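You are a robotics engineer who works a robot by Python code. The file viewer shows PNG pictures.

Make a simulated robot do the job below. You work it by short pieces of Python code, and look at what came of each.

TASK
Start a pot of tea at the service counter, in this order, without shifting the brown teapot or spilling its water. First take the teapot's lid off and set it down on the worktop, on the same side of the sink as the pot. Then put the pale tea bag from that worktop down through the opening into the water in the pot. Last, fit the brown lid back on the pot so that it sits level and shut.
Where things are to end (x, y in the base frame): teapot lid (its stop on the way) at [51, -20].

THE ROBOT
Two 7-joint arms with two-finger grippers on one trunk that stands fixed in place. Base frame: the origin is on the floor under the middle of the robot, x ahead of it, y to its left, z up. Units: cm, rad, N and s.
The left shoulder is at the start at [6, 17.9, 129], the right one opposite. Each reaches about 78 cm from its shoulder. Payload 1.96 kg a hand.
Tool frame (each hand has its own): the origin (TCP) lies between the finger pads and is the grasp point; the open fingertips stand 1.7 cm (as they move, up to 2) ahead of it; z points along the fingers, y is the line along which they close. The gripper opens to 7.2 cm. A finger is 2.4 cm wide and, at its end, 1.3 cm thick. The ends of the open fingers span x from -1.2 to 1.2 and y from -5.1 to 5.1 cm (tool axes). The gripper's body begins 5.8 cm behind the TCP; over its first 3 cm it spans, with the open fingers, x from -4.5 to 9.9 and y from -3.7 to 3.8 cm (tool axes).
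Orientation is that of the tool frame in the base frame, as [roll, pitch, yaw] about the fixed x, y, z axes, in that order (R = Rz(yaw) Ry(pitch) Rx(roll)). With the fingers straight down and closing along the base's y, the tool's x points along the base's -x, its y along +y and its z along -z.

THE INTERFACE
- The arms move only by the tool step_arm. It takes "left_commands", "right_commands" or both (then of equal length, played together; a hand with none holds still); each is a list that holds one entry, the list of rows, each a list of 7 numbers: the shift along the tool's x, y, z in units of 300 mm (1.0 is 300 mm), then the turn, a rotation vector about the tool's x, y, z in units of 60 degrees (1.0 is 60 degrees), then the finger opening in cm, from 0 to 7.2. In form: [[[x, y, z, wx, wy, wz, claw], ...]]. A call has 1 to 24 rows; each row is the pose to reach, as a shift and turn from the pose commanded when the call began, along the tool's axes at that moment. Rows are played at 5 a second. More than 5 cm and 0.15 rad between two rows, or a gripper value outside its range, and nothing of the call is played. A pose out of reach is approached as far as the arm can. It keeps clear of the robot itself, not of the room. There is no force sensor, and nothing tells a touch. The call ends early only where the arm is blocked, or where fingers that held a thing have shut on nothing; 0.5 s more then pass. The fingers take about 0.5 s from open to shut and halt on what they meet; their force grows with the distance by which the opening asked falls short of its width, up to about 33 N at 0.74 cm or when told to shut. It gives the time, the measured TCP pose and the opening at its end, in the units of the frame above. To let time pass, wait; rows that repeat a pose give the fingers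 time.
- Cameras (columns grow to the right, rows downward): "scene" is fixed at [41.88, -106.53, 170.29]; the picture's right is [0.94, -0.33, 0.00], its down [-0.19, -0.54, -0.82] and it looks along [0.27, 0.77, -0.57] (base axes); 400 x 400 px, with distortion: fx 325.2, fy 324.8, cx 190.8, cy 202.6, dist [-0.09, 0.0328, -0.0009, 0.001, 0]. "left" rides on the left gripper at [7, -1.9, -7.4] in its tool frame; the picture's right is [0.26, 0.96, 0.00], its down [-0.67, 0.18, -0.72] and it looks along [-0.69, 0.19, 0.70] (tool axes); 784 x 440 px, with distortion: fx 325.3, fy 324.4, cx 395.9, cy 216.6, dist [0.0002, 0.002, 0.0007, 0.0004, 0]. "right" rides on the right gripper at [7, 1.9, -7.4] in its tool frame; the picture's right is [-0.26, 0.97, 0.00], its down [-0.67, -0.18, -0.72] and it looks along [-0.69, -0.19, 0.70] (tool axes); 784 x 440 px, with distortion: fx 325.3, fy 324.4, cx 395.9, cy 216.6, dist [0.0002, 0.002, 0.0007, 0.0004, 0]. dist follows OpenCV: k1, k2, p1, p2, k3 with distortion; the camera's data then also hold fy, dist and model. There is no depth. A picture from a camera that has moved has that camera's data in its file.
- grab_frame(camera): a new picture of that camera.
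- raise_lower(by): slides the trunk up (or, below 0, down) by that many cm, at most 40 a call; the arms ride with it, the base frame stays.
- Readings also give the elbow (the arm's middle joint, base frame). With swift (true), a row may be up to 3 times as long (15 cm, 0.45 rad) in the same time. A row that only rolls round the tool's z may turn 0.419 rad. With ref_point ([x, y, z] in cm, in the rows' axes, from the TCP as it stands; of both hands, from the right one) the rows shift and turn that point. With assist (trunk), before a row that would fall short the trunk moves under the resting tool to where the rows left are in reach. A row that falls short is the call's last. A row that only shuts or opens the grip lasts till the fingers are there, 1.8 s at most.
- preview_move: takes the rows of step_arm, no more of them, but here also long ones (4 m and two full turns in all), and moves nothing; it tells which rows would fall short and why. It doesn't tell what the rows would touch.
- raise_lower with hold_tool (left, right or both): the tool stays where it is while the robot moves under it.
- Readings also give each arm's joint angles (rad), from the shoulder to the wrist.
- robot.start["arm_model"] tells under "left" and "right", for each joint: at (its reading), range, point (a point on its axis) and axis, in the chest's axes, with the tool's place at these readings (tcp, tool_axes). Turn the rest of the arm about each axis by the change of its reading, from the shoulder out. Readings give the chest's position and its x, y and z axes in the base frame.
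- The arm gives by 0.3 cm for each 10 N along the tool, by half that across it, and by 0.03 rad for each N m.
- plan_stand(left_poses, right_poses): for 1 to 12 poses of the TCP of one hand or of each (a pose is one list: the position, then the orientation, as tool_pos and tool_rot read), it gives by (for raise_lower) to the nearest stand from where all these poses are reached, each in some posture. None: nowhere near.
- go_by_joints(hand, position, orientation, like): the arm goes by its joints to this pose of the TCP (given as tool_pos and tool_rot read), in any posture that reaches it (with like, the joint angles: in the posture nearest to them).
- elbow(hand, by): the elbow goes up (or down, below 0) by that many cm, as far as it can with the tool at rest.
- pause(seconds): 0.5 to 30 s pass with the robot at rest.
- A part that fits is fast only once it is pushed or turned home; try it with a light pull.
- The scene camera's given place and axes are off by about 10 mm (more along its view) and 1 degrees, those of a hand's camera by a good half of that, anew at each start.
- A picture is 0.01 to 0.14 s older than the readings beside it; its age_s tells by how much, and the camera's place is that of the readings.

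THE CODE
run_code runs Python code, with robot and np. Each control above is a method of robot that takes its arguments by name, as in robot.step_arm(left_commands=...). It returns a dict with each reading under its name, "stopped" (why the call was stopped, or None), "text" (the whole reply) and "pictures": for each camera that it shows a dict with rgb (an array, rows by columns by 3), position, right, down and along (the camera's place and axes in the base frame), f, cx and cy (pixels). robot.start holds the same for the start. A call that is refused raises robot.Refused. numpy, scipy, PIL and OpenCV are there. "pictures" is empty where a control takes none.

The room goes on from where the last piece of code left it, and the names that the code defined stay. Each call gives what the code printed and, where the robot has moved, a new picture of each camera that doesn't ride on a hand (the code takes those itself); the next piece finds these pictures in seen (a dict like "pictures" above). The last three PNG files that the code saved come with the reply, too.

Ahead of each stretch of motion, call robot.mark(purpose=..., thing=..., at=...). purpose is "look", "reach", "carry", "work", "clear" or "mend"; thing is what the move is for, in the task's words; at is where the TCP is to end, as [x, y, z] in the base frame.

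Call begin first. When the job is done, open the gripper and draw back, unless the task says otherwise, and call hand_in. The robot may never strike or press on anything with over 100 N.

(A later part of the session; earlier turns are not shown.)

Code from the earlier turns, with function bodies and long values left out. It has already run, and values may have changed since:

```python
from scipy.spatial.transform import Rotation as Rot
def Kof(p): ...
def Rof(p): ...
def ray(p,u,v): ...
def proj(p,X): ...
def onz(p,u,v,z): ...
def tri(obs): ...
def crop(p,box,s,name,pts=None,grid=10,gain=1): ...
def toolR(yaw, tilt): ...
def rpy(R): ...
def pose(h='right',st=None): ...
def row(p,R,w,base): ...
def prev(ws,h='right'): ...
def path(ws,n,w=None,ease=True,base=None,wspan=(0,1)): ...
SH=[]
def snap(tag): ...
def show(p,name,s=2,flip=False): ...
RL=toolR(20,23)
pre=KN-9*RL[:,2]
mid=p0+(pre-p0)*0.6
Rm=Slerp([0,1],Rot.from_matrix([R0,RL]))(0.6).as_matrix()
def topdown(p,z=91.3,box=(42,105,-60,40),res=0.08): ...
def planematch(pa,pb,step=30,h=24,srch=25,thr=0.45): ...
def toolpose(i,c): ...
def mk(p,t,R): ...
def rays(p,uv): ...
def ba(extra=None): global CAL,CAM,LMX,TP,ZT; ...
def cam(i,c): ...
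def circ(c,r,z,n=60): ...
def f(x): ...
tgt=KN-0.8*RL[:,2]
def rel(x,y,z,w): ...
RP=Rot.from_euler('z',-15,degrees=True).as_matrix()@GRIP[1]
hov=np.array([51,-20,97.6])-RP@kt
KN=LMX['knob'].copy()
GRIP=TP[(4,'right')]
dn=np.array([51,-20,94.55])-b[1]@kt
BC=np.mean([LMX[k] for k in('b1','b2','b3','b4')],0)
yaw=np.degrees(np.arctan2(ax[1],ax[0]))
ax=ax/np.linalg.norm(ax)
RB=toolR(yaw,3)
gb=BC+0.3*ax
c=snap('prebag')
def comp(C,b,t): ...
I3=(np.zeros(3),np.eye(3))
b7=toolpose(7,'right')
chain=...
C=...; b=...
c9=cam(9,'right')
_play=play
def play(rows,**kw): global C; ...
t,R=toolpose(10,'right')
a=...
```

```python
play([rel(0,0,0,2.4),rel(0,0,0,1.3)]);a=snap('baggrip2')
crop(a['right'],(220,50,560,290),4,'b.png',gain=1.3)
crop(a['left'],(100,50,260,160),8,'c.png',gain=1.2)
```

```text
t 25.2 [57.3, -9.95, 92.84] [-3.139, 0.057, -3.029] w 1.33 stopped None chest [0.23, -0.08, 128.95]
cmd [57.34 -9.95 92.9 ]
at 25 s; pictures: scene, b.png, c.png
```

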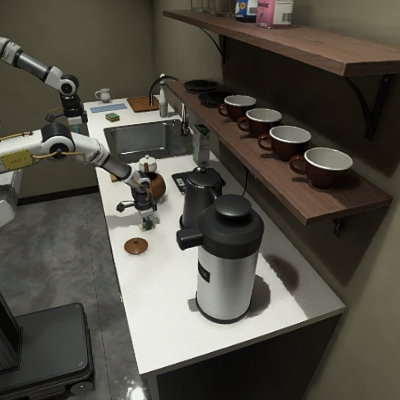

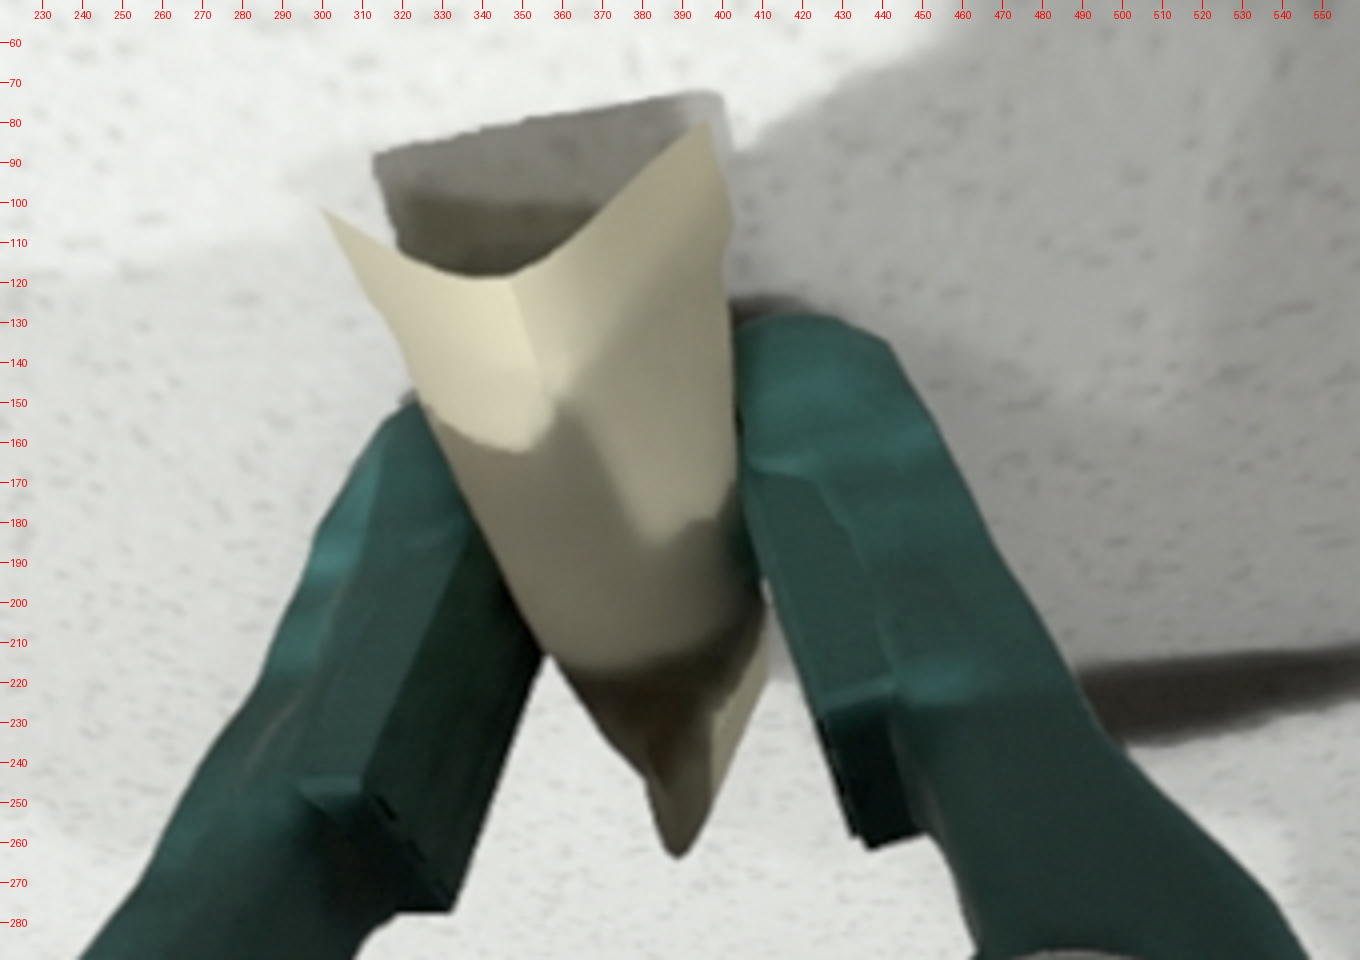

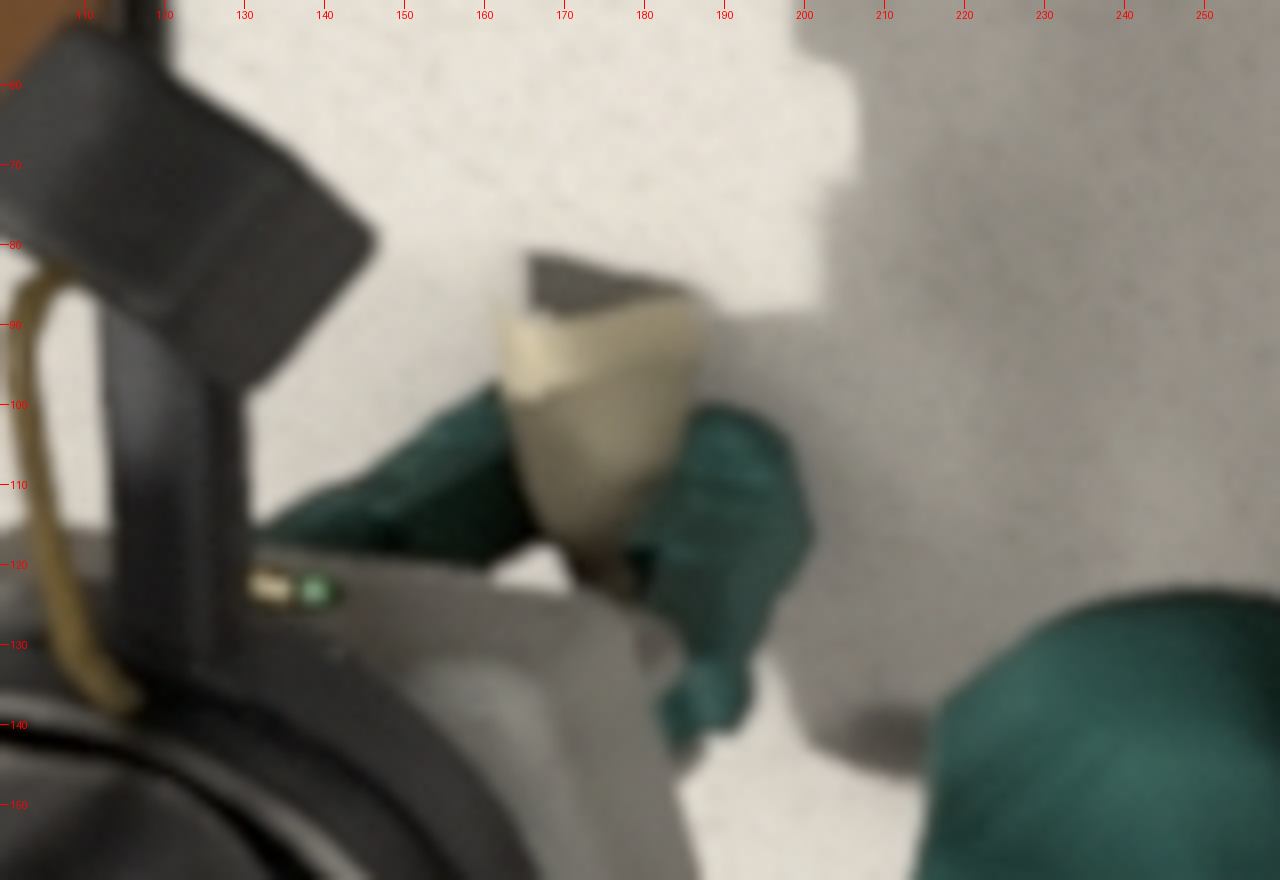

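```python
RD=toolR(23,40);hd=np.array([np.cos(np.radians(23)),np.sin(np.radians(23)),0])
dp=KN-0.35*hd;dp[2]=103.0
robot.mark(purpose='carry',thing='pale tea bag',at=[float(v) for v in dp])
W=0.7
rows=[rel(0,0,0,0.7)]+path([(gb+[-.1,0,4],RB),([57.5,-9,101.5],toolR(9,12)),([59.3,-2.5,107.6],toolR(16,28)),(dp+[0,0,4.8],RD)],18,base=C)
play(rows);a=snap('overpot')
show(a['right'],'a.png',flip=True)
crop(a['left'],(240,150,400,320),6,'b.png',gain=1.4,pts=proj(cam(-1,'left'),circ(KN,3.7,102.55,30)))
crop(a['scene'],(90,130,190,210),10,'c.png',gain=1.3)
```

```text
t 30.2 [61.94, 8.2, 107.72] [-3.138, 0.699, -2.741] w 0.9 stopped None chest [0.25, 0.06, 128.78]
cmd [ 62.16   8.16 107.8 ]
at 30 s; pictures: scene, a.png, b.png, c.png
```

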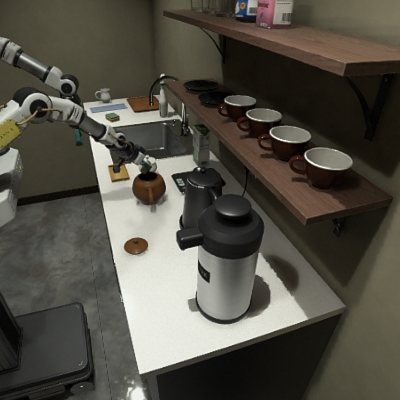

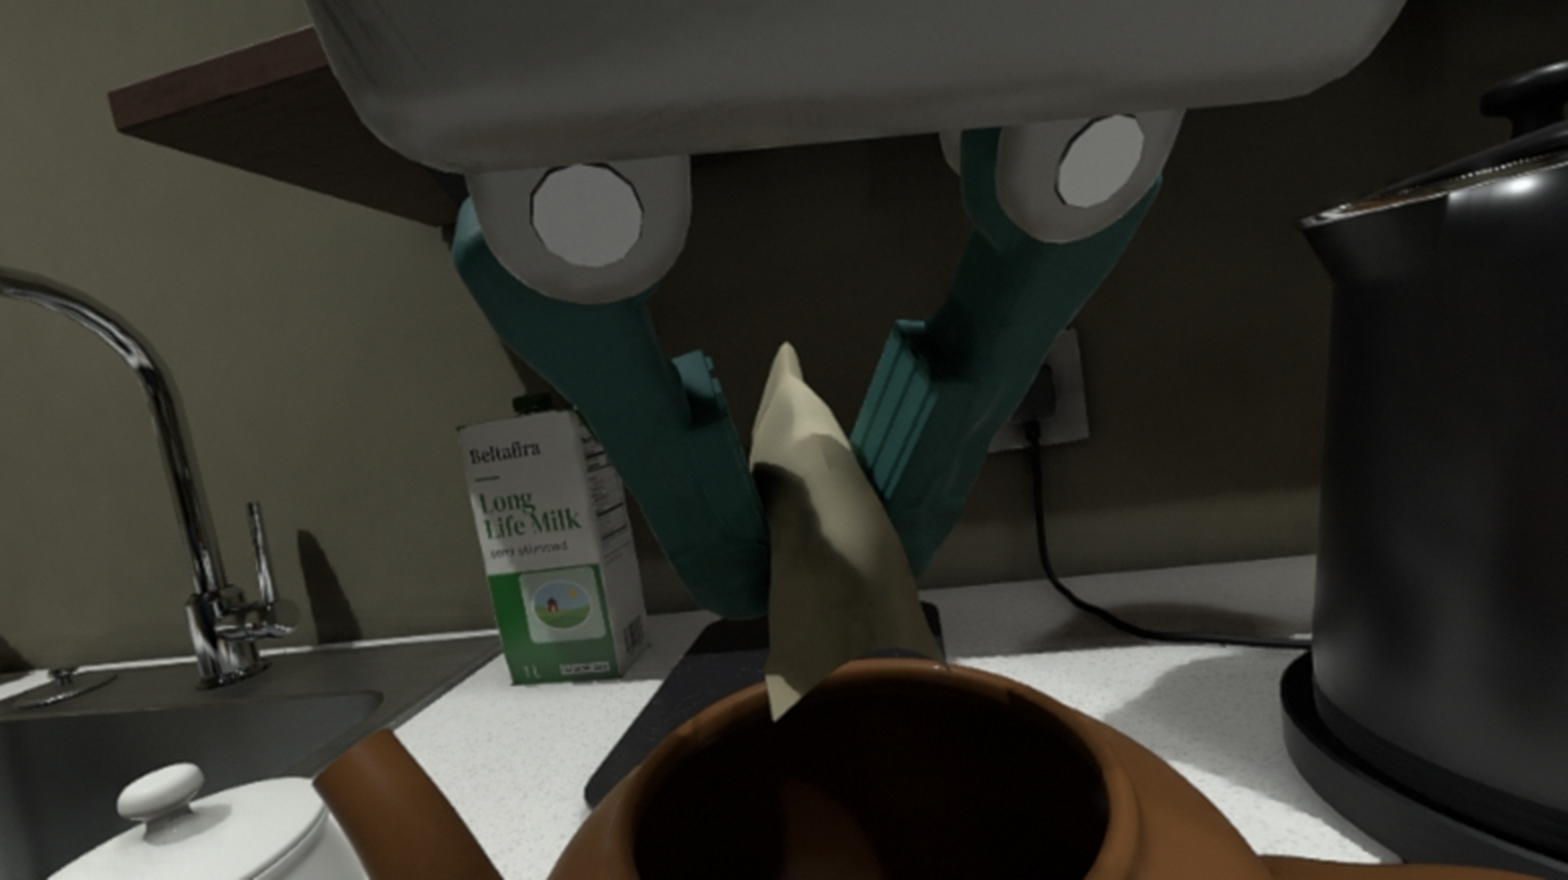

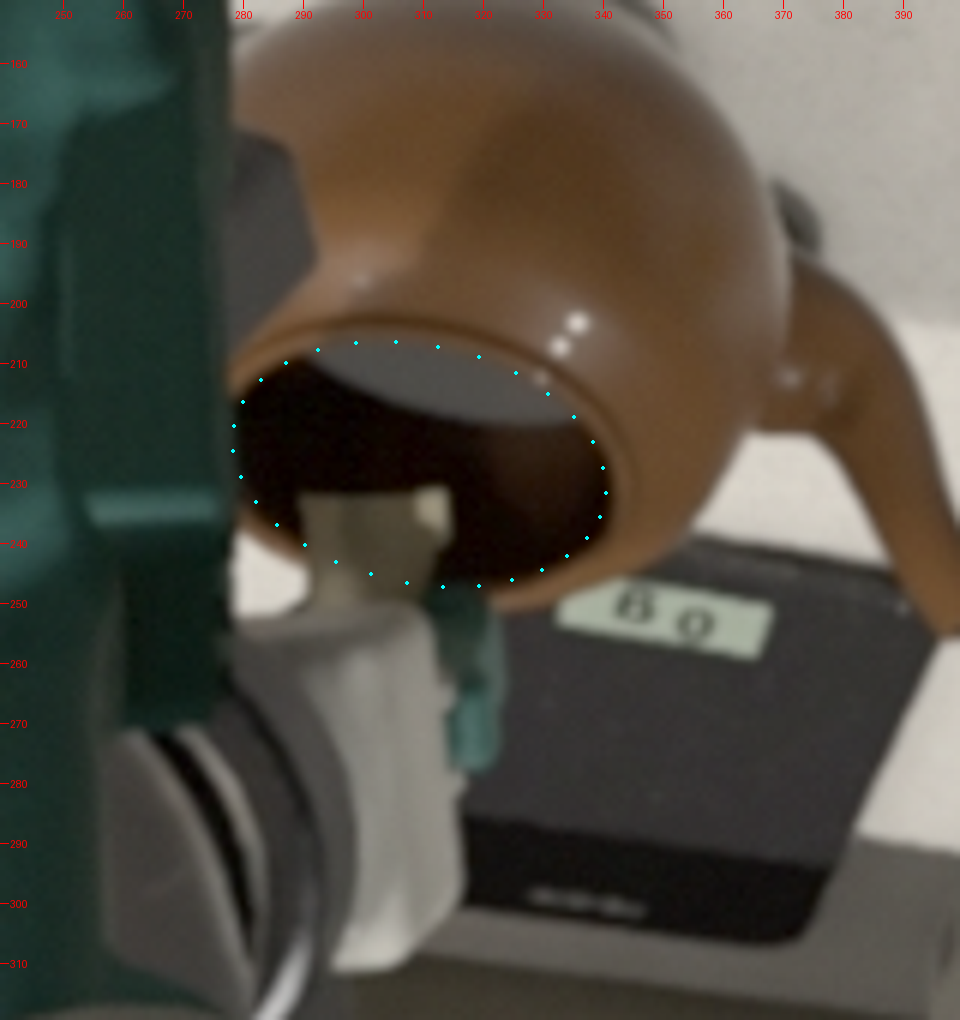

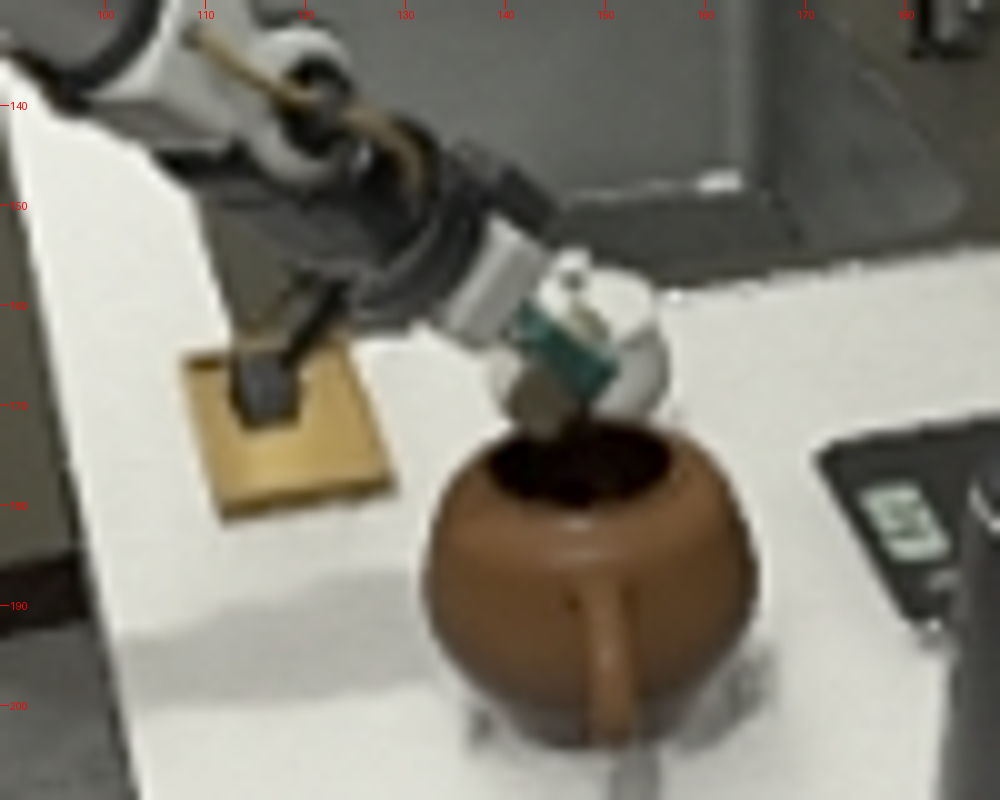

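```python
play(path([(dp+[0.12,0,-0.1],RD)],8,base=C));a=snap('inpot')
t,R=toolpose(len(SH)-1,'right');print(t,(KN-t)@hd,(KN-t)@R[:,1])
crop(a['right'],(180,40,600,300),3,'a.png',gain=1.6,pts=proj(cam(-1,'right'),circ(KN,3.7,102.55,40)))
crop(a['left'],(240,130,400,300),6,'b.png',gain=1.4,pts=proj(cam(-1,'left'),circ(KN,3.7,102.55,30)))
crop(a['scene'],(90,130,190,210),10,'c.png',gain=1.3)
for z in (95,96,97,98,99): print(z,np.linalg.norm(onz(cam(0,'left'),322,220.5,z)[:2]-KN[:2]))
```

```text
t 32.8 [62.11, 8.15, 103.05] [-3.139, 0.697, -2.739] w 0.9 stopped None chest [0.25, 0.06, 128.78]
cmd [ 62.28   8.16 102.9 ]
[ 62.13   8.14 103.03] 0.3811695596346637 0.004191215621536506
95 6.6856523509656425
96 5.594703512800003
97 4.514648281007848
98 3.4557159132636186
99 2.4455014847809236
at 33 s; pictures: scene, a.png, b.png, c.png
```

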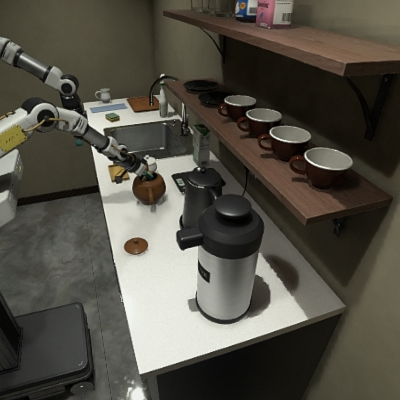

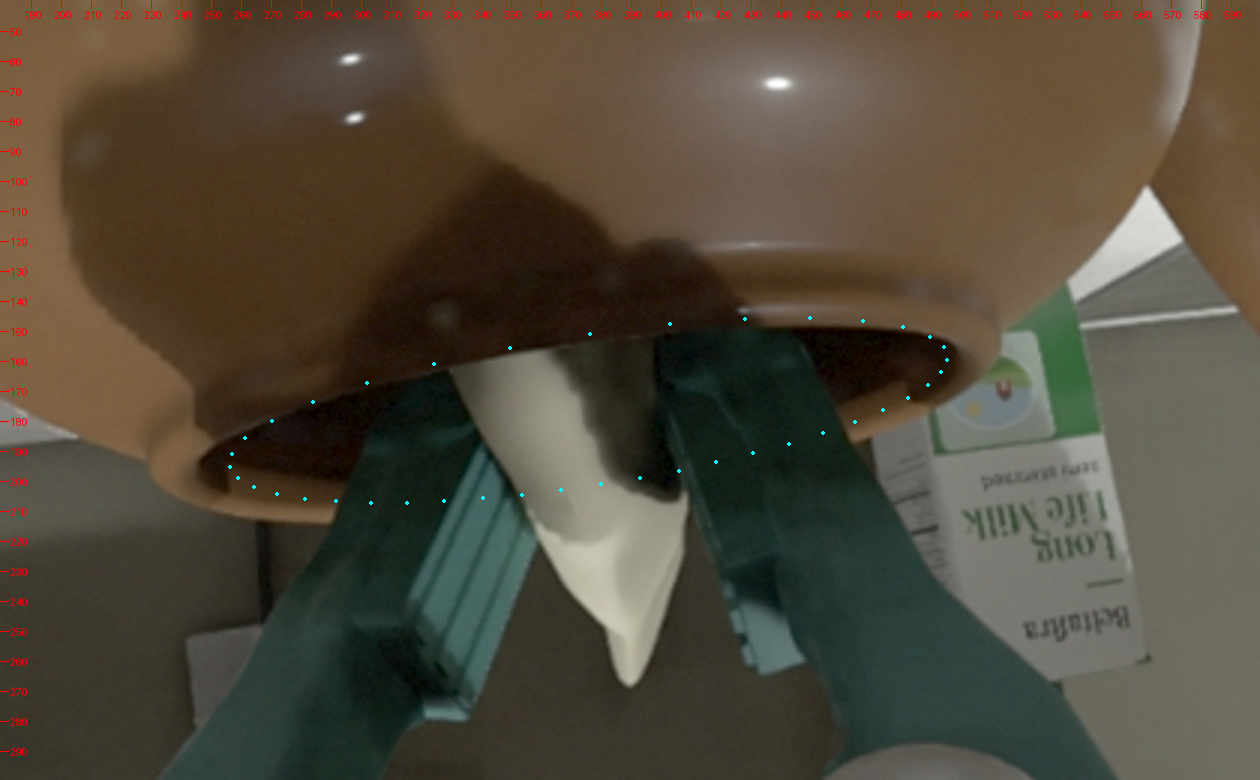

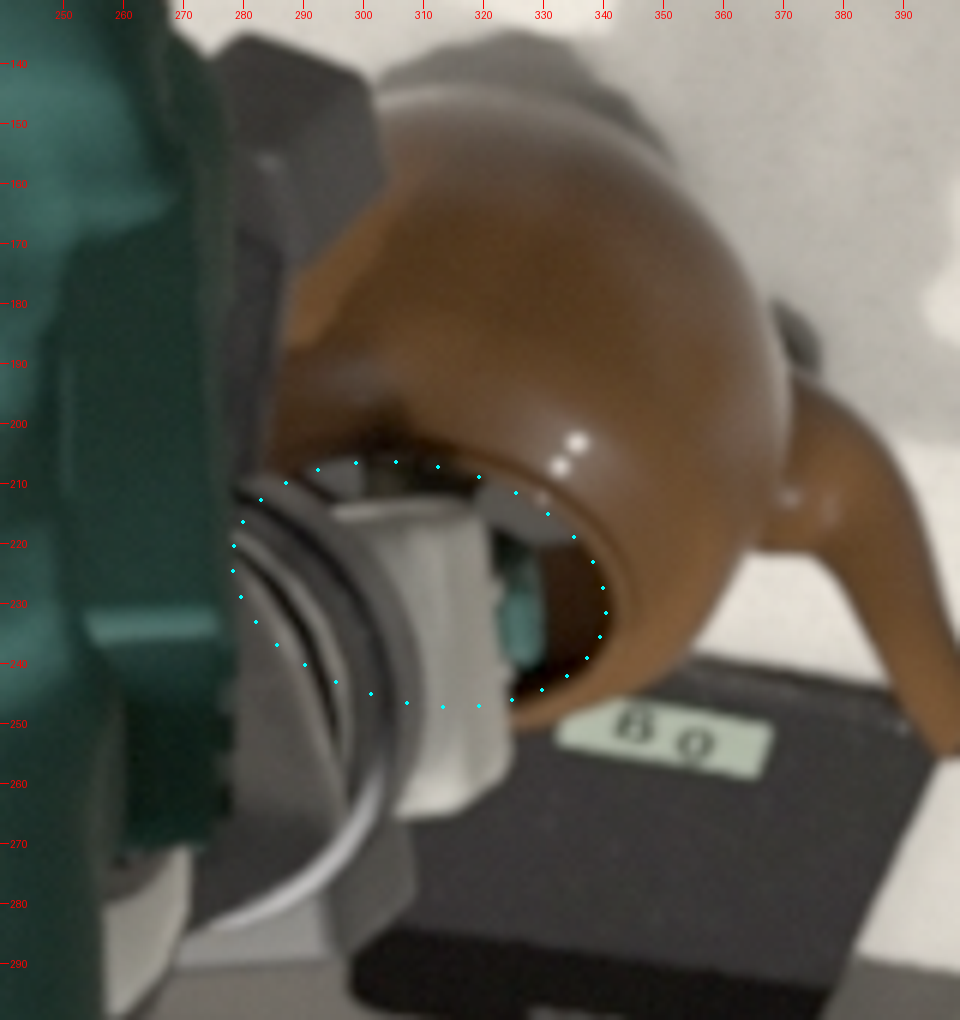

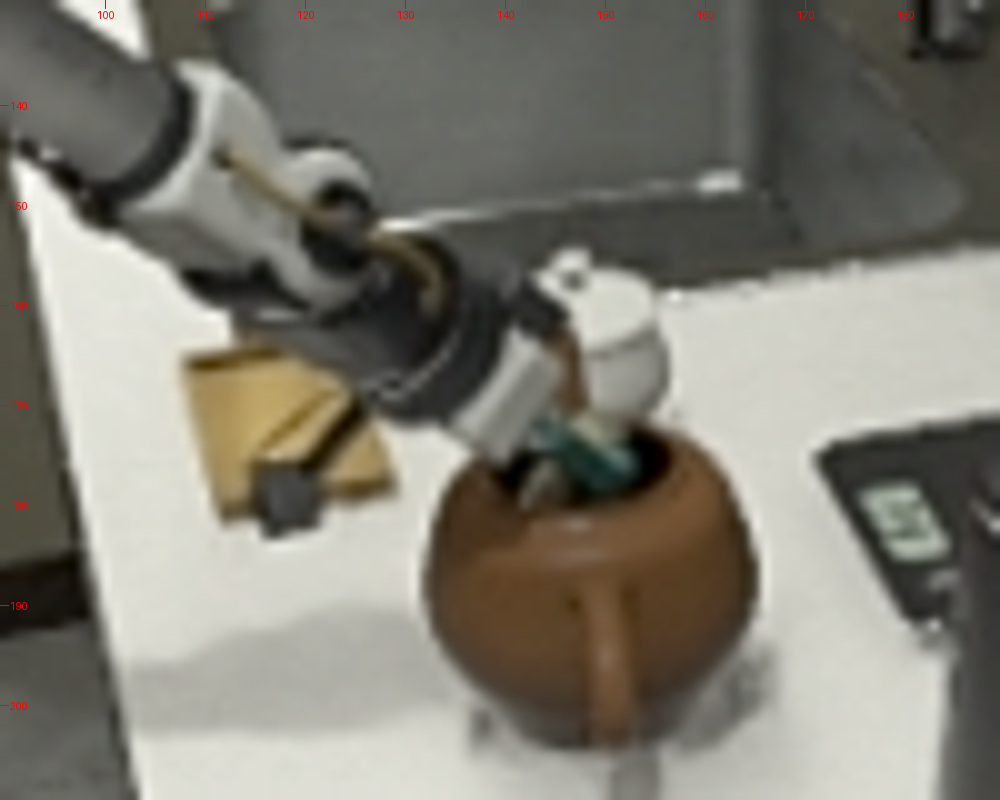

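```python
robot.mark(purpose='clear',thing='pale tea bag',at=[62,8,107])
play([rel(0,0,0,2.0),rel(0,0,0,3.3)]);a=snap('open1')
crop(a['right'],(180,40,600,300),3,'a.png',gain=1.6)
crop(a['left'],(240,130,400,300),6,'b.png',gain=1.4)
crop(a['scene'],(90,130,190,210),10,'c.png',gain=1.3)
```

```text
t 34.0 [62.09, 8.15, 103.03] [-3.14, 0.696, -2.738] w 3.29 stopped None chest [0.25, 0.05, 128.78]
cmd [ 62.28   8.16 102.9 ]
at 34 s; pictures: scene, a.png, b.png, c.png
```

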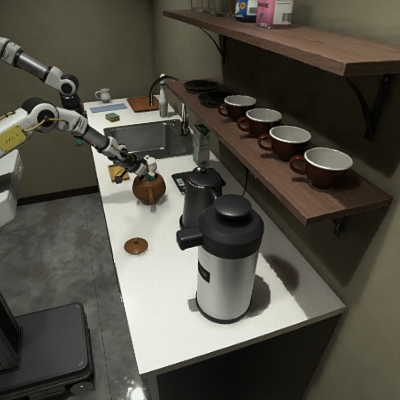

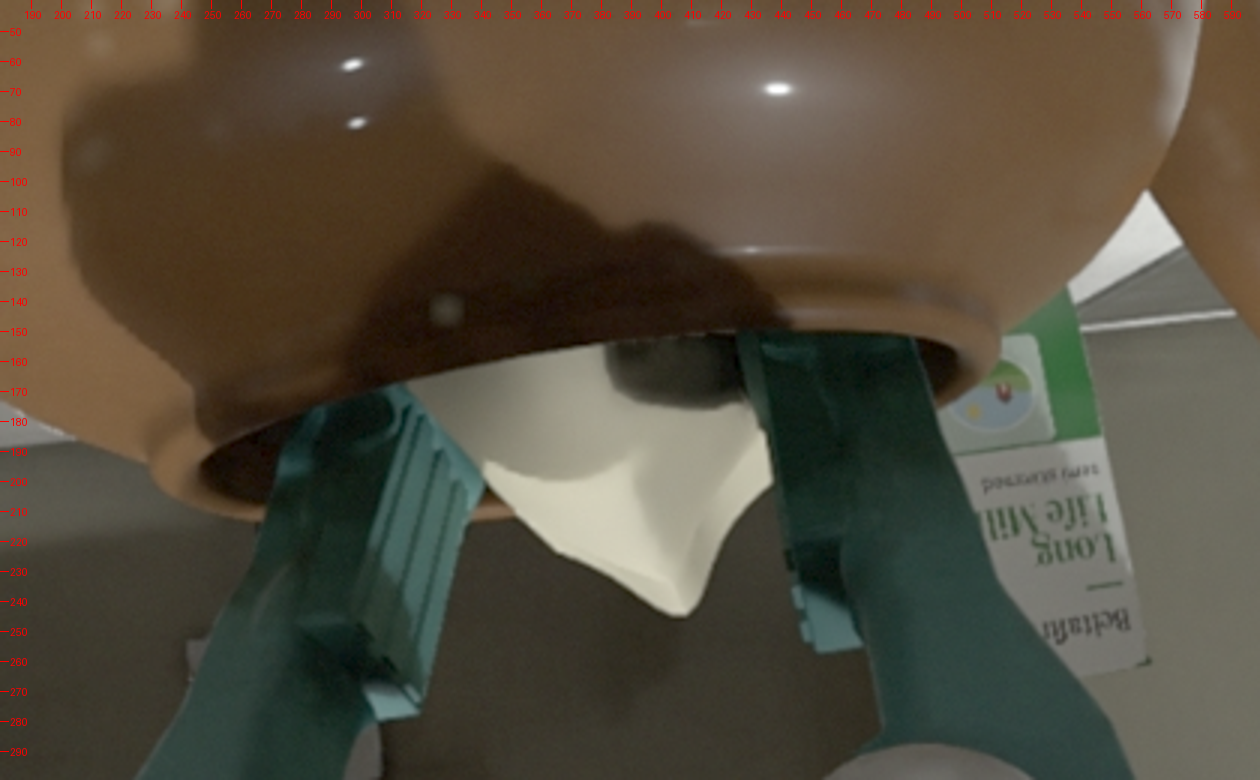

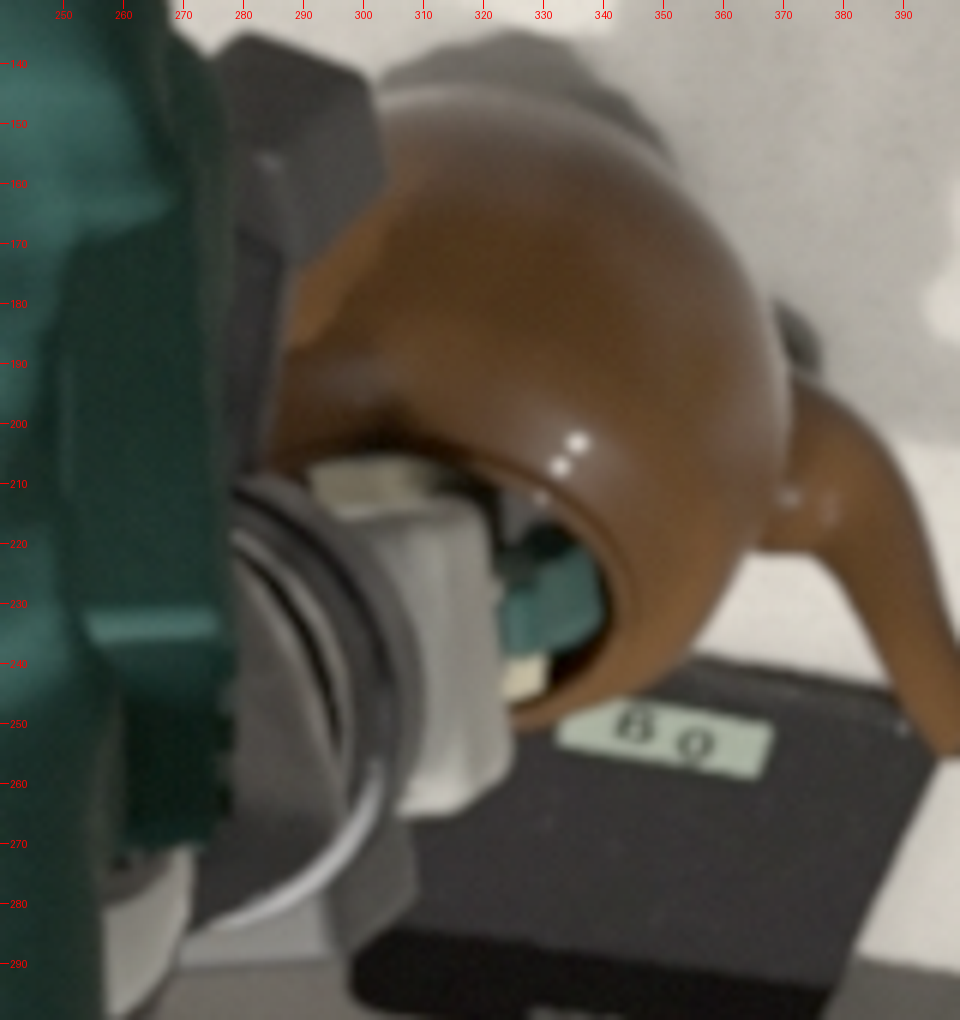

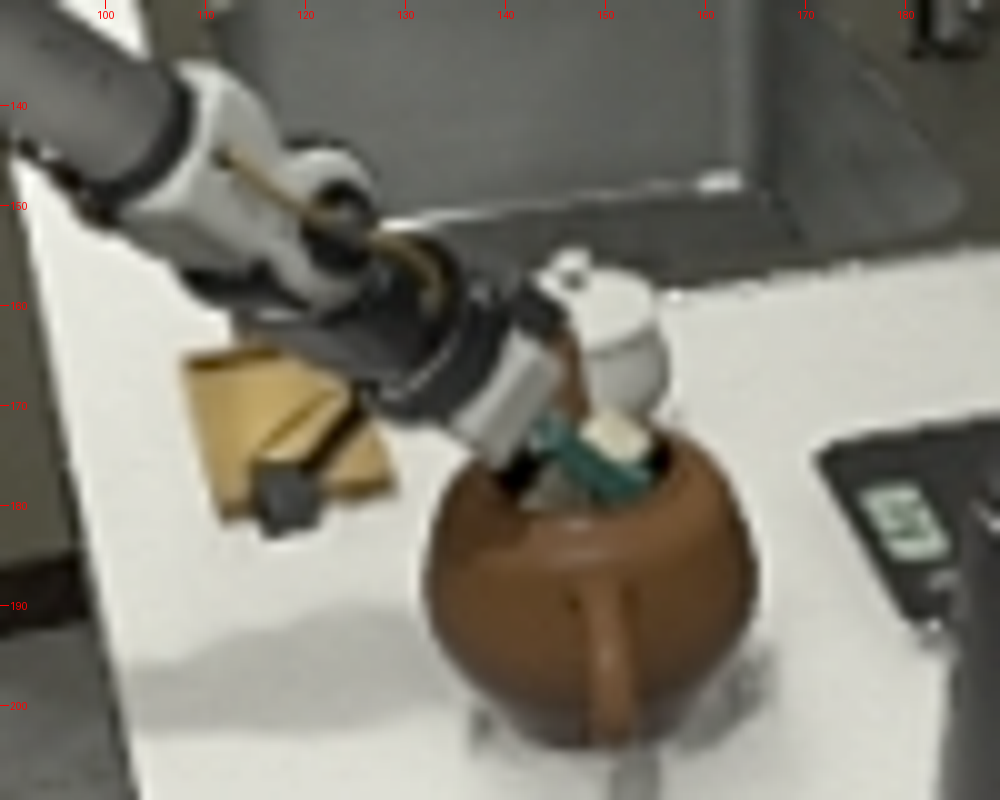

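```python
q=C[0]-0.3*hd+[0,0,2.15]
rows=path([(q,RD)],4,base=C)+[row(q,RD,4.2,C),row(q,RD,5.5,C)]
play(rows);a=snap('open2')
crop(a['right'],(180,0,600,300),3,'a.png',gain=1.6)
crop(a['left'],(240,130,400,300),6,'b.png',gain=1.4)
crop(a['scene'],(90,130,190,210),10,'c.png',gain=1.3)
```

```text
t 38.2 [61.75, 8.13, 105.09] [-3.141, 0.695, -2.738] w 5.48 stopped None chest [0.25, 0.05, 128.78]
cmd [ 62.     8.04 105.05]
at 38 s; pictures: scene, a.png, b.png, c.png
```

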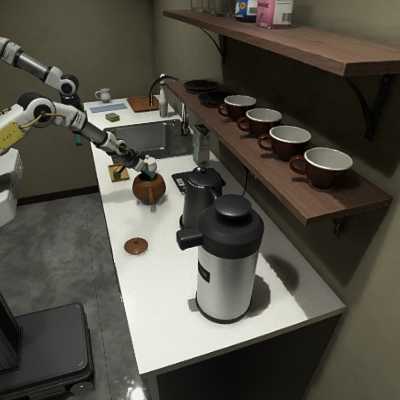

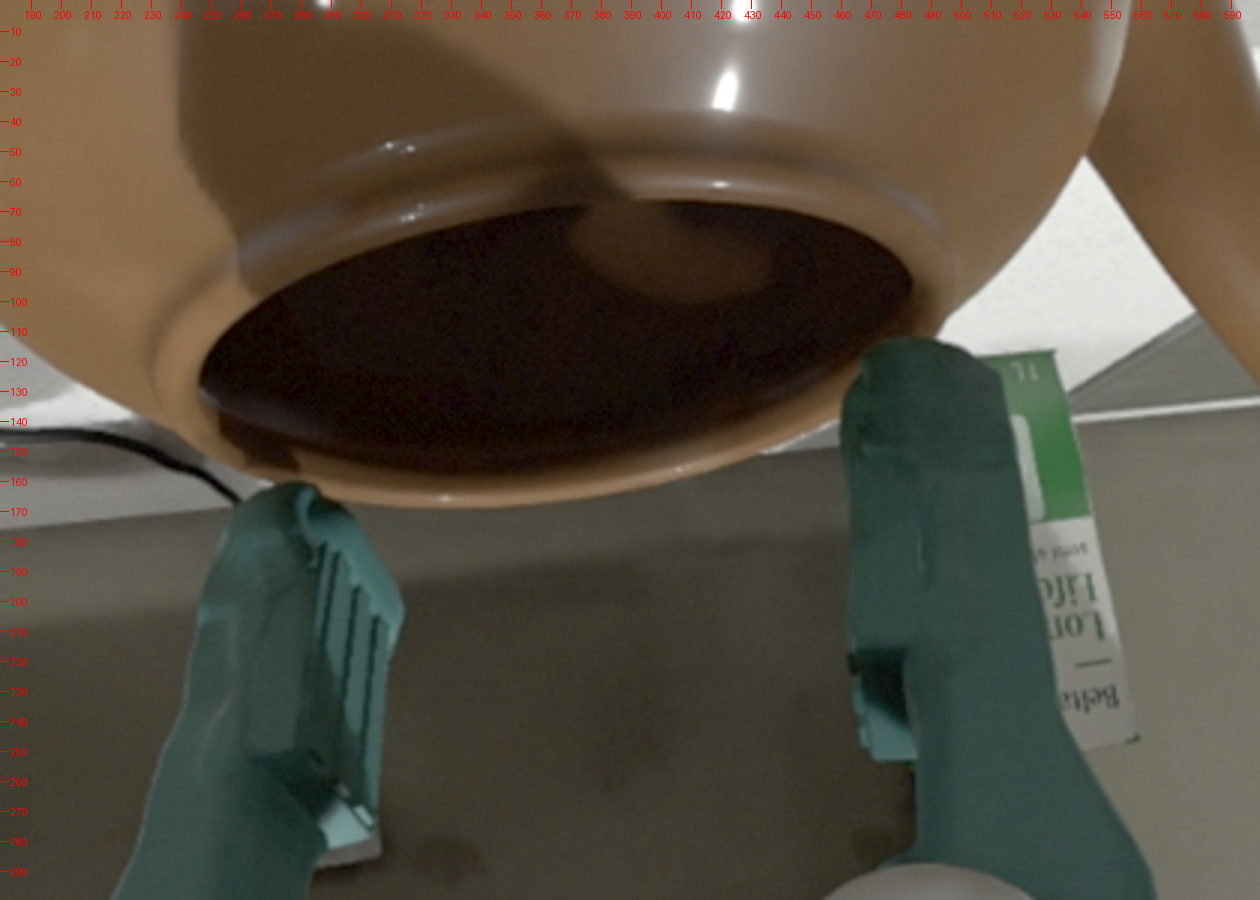

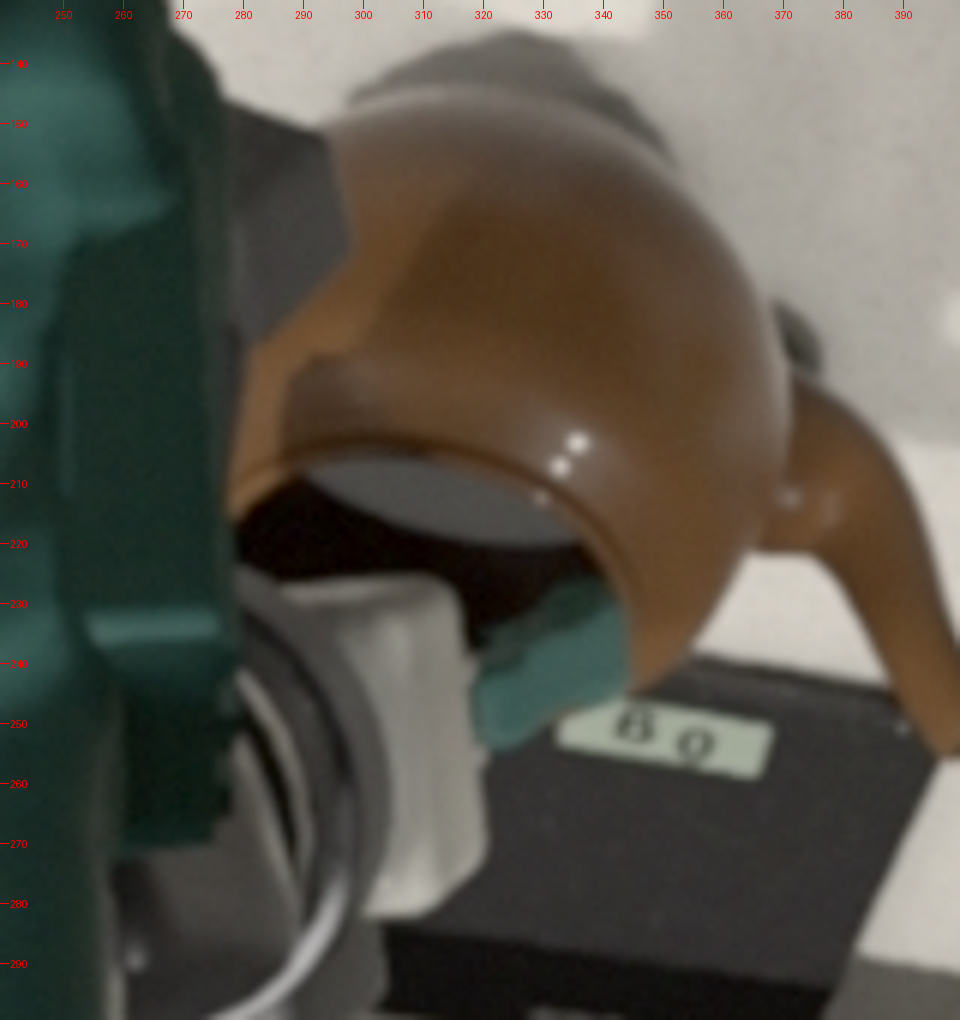

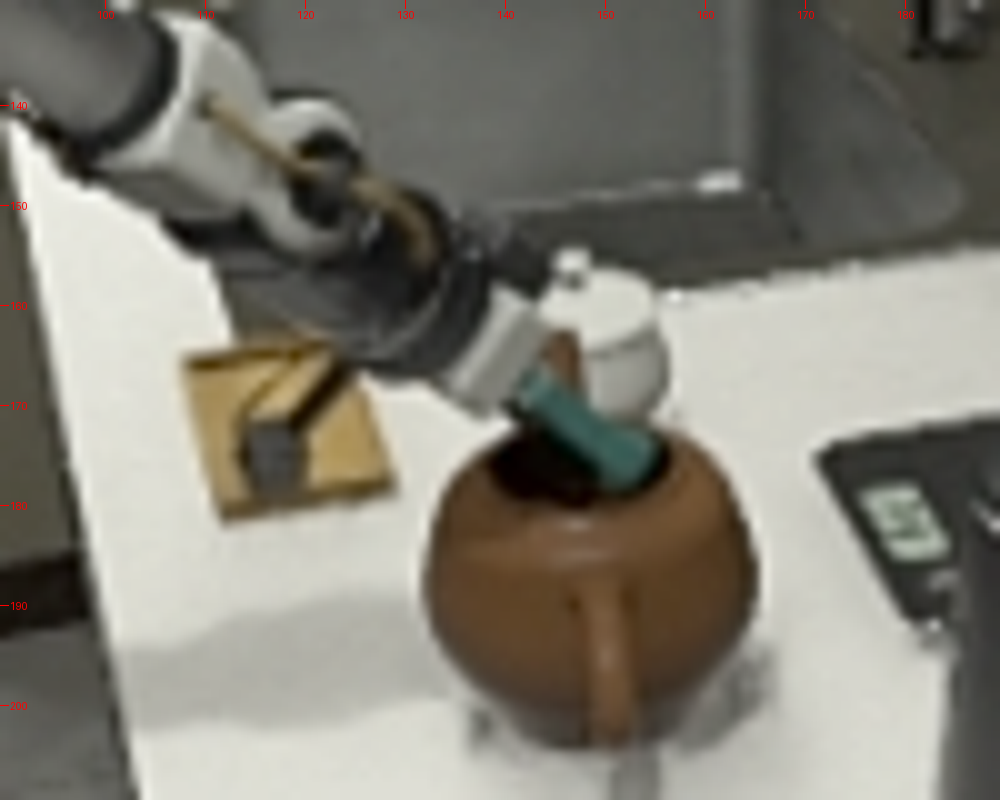

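```python
K2=np.array([51.13,-19.65,94.46]);RP=toolR(5,23)
g2=K2-0.8*RP[:,2]
robot.mark(purpose='reach',thing='teapot lid',at=[float(v) for v in g2])
play(path([([60.8,7,107.8],toolR(22,38)),([55.5,-6,106.5],toolR(13,30)),(g2+[0,1,5.5],RP),(g2-2.6*RP[:,2],RP)],15,w=4.0,base=C));a=snap('prelid')
i=len(SH)-1;t,R=toolpose(i,'right');print(i,t,R.T@(K2-t))
pts=np.r_[circ(K2,4.21,K2[2]-2.69),circ(K2,.92,K2[2],16)]
crop(a['right'],(220,0,560,260),4,'a.png',gain=1.5,pts=proj(cam(-1,'right'),pts))
show(a['left'],'b.png')
```

```text
t 42.0 [49.59, -19.9, 97.73] [-3.141, 0.4, -3.051] w 4.08 stopped None chest [0.2, -0.04, 128.9]
cmd [ 49.81 -19.77  97.59]
17 [ 49.62 -19.89  97.74] [-0.13  0.1   3.62]
at 42 s; pictures: scene, a.png, b.png
```

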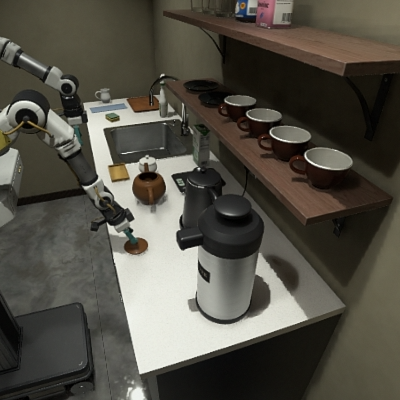

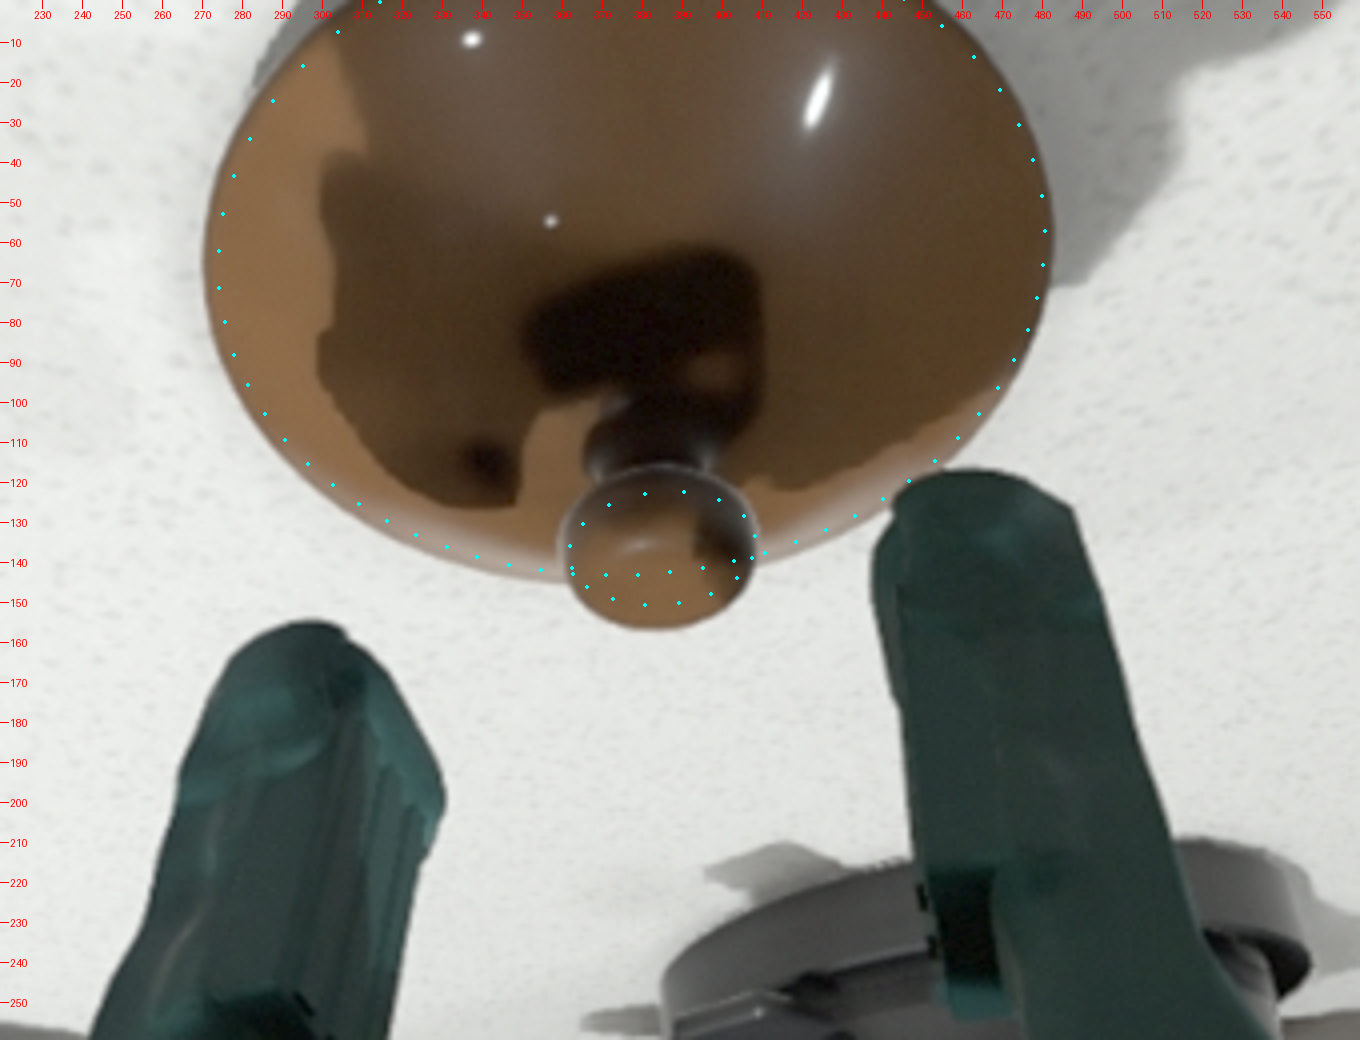

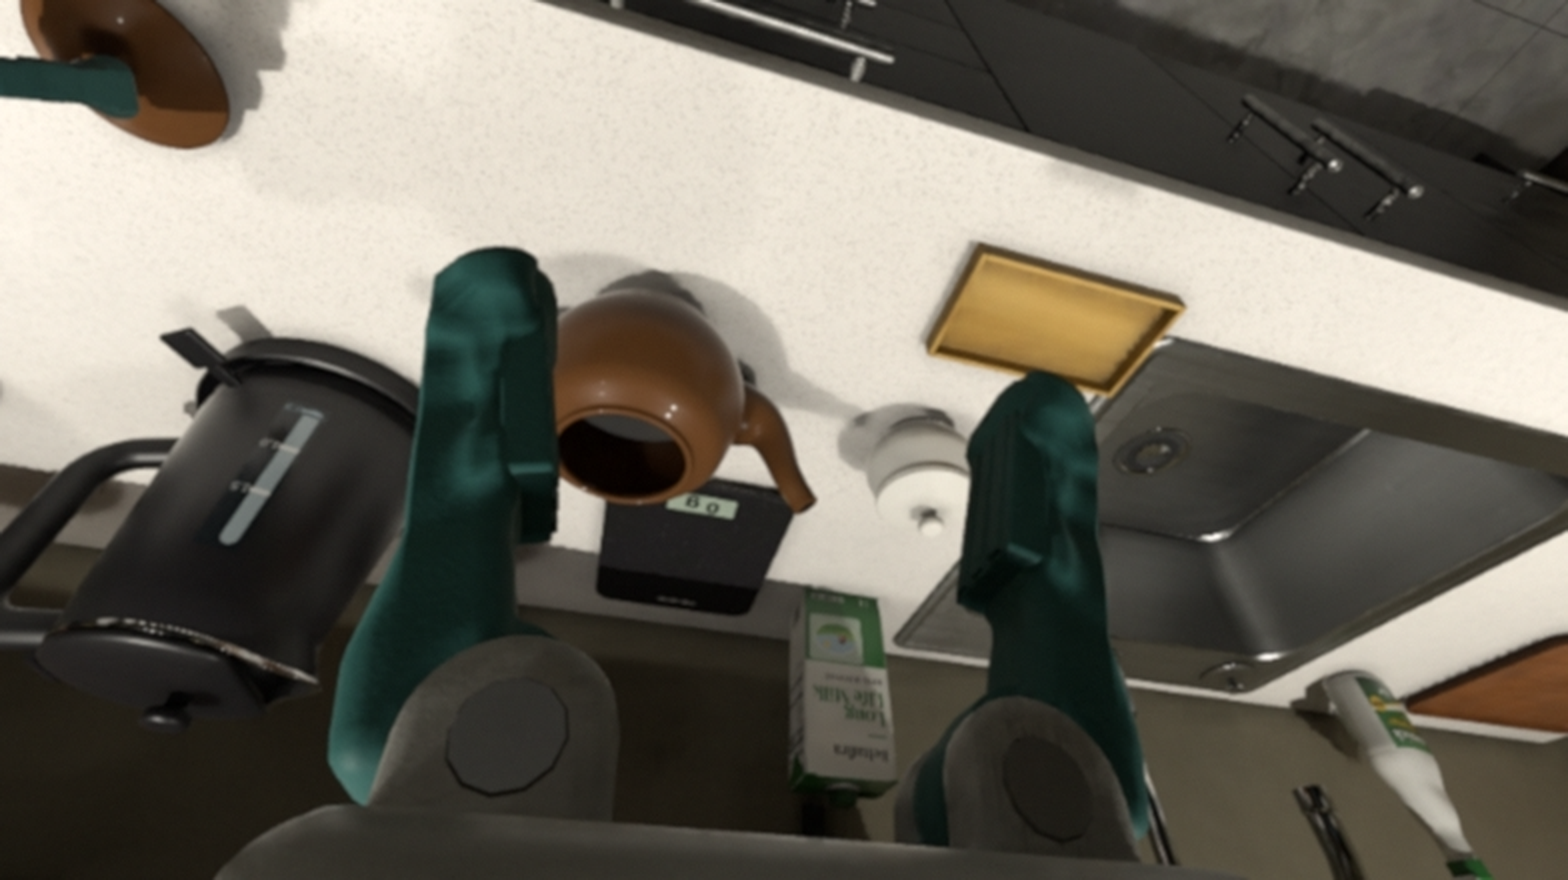

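```python
q=C[0]+C[1]@[-0.05,0,2.8]
rows=path([(q,RP)],5,w=3.2,base=C)+[row(q,RP,2.4,C),row(q,RP,0,C)]
play(rows);a=snap('grip2')
i=len(SH)-1;t,R=toolpose(i,'right');print(i,t,R.T@(K2-t))
pts=np.r_[circ(K2,4.21,K2[2]-2.69),circ(K2,.92,K2[2],16)]
crop(a['right'],(200,0,560,300),4,'a.png',gain=1.5,pts=proj(cam(-1,'right'),pts))
```

```text
t 44.5 [50.88, -19.62, 95.24] [-3.14, 0.404, -3.049] w 1.95 stopped None chest [0.2, -0.04, 128.9]
cmd [ 50.94 -19.67  95.03]
18 [ 50.89 -19.66  95.25] [ 0.09 -0.01  0.82]
at 45 s; pictures: scene, a.png
```

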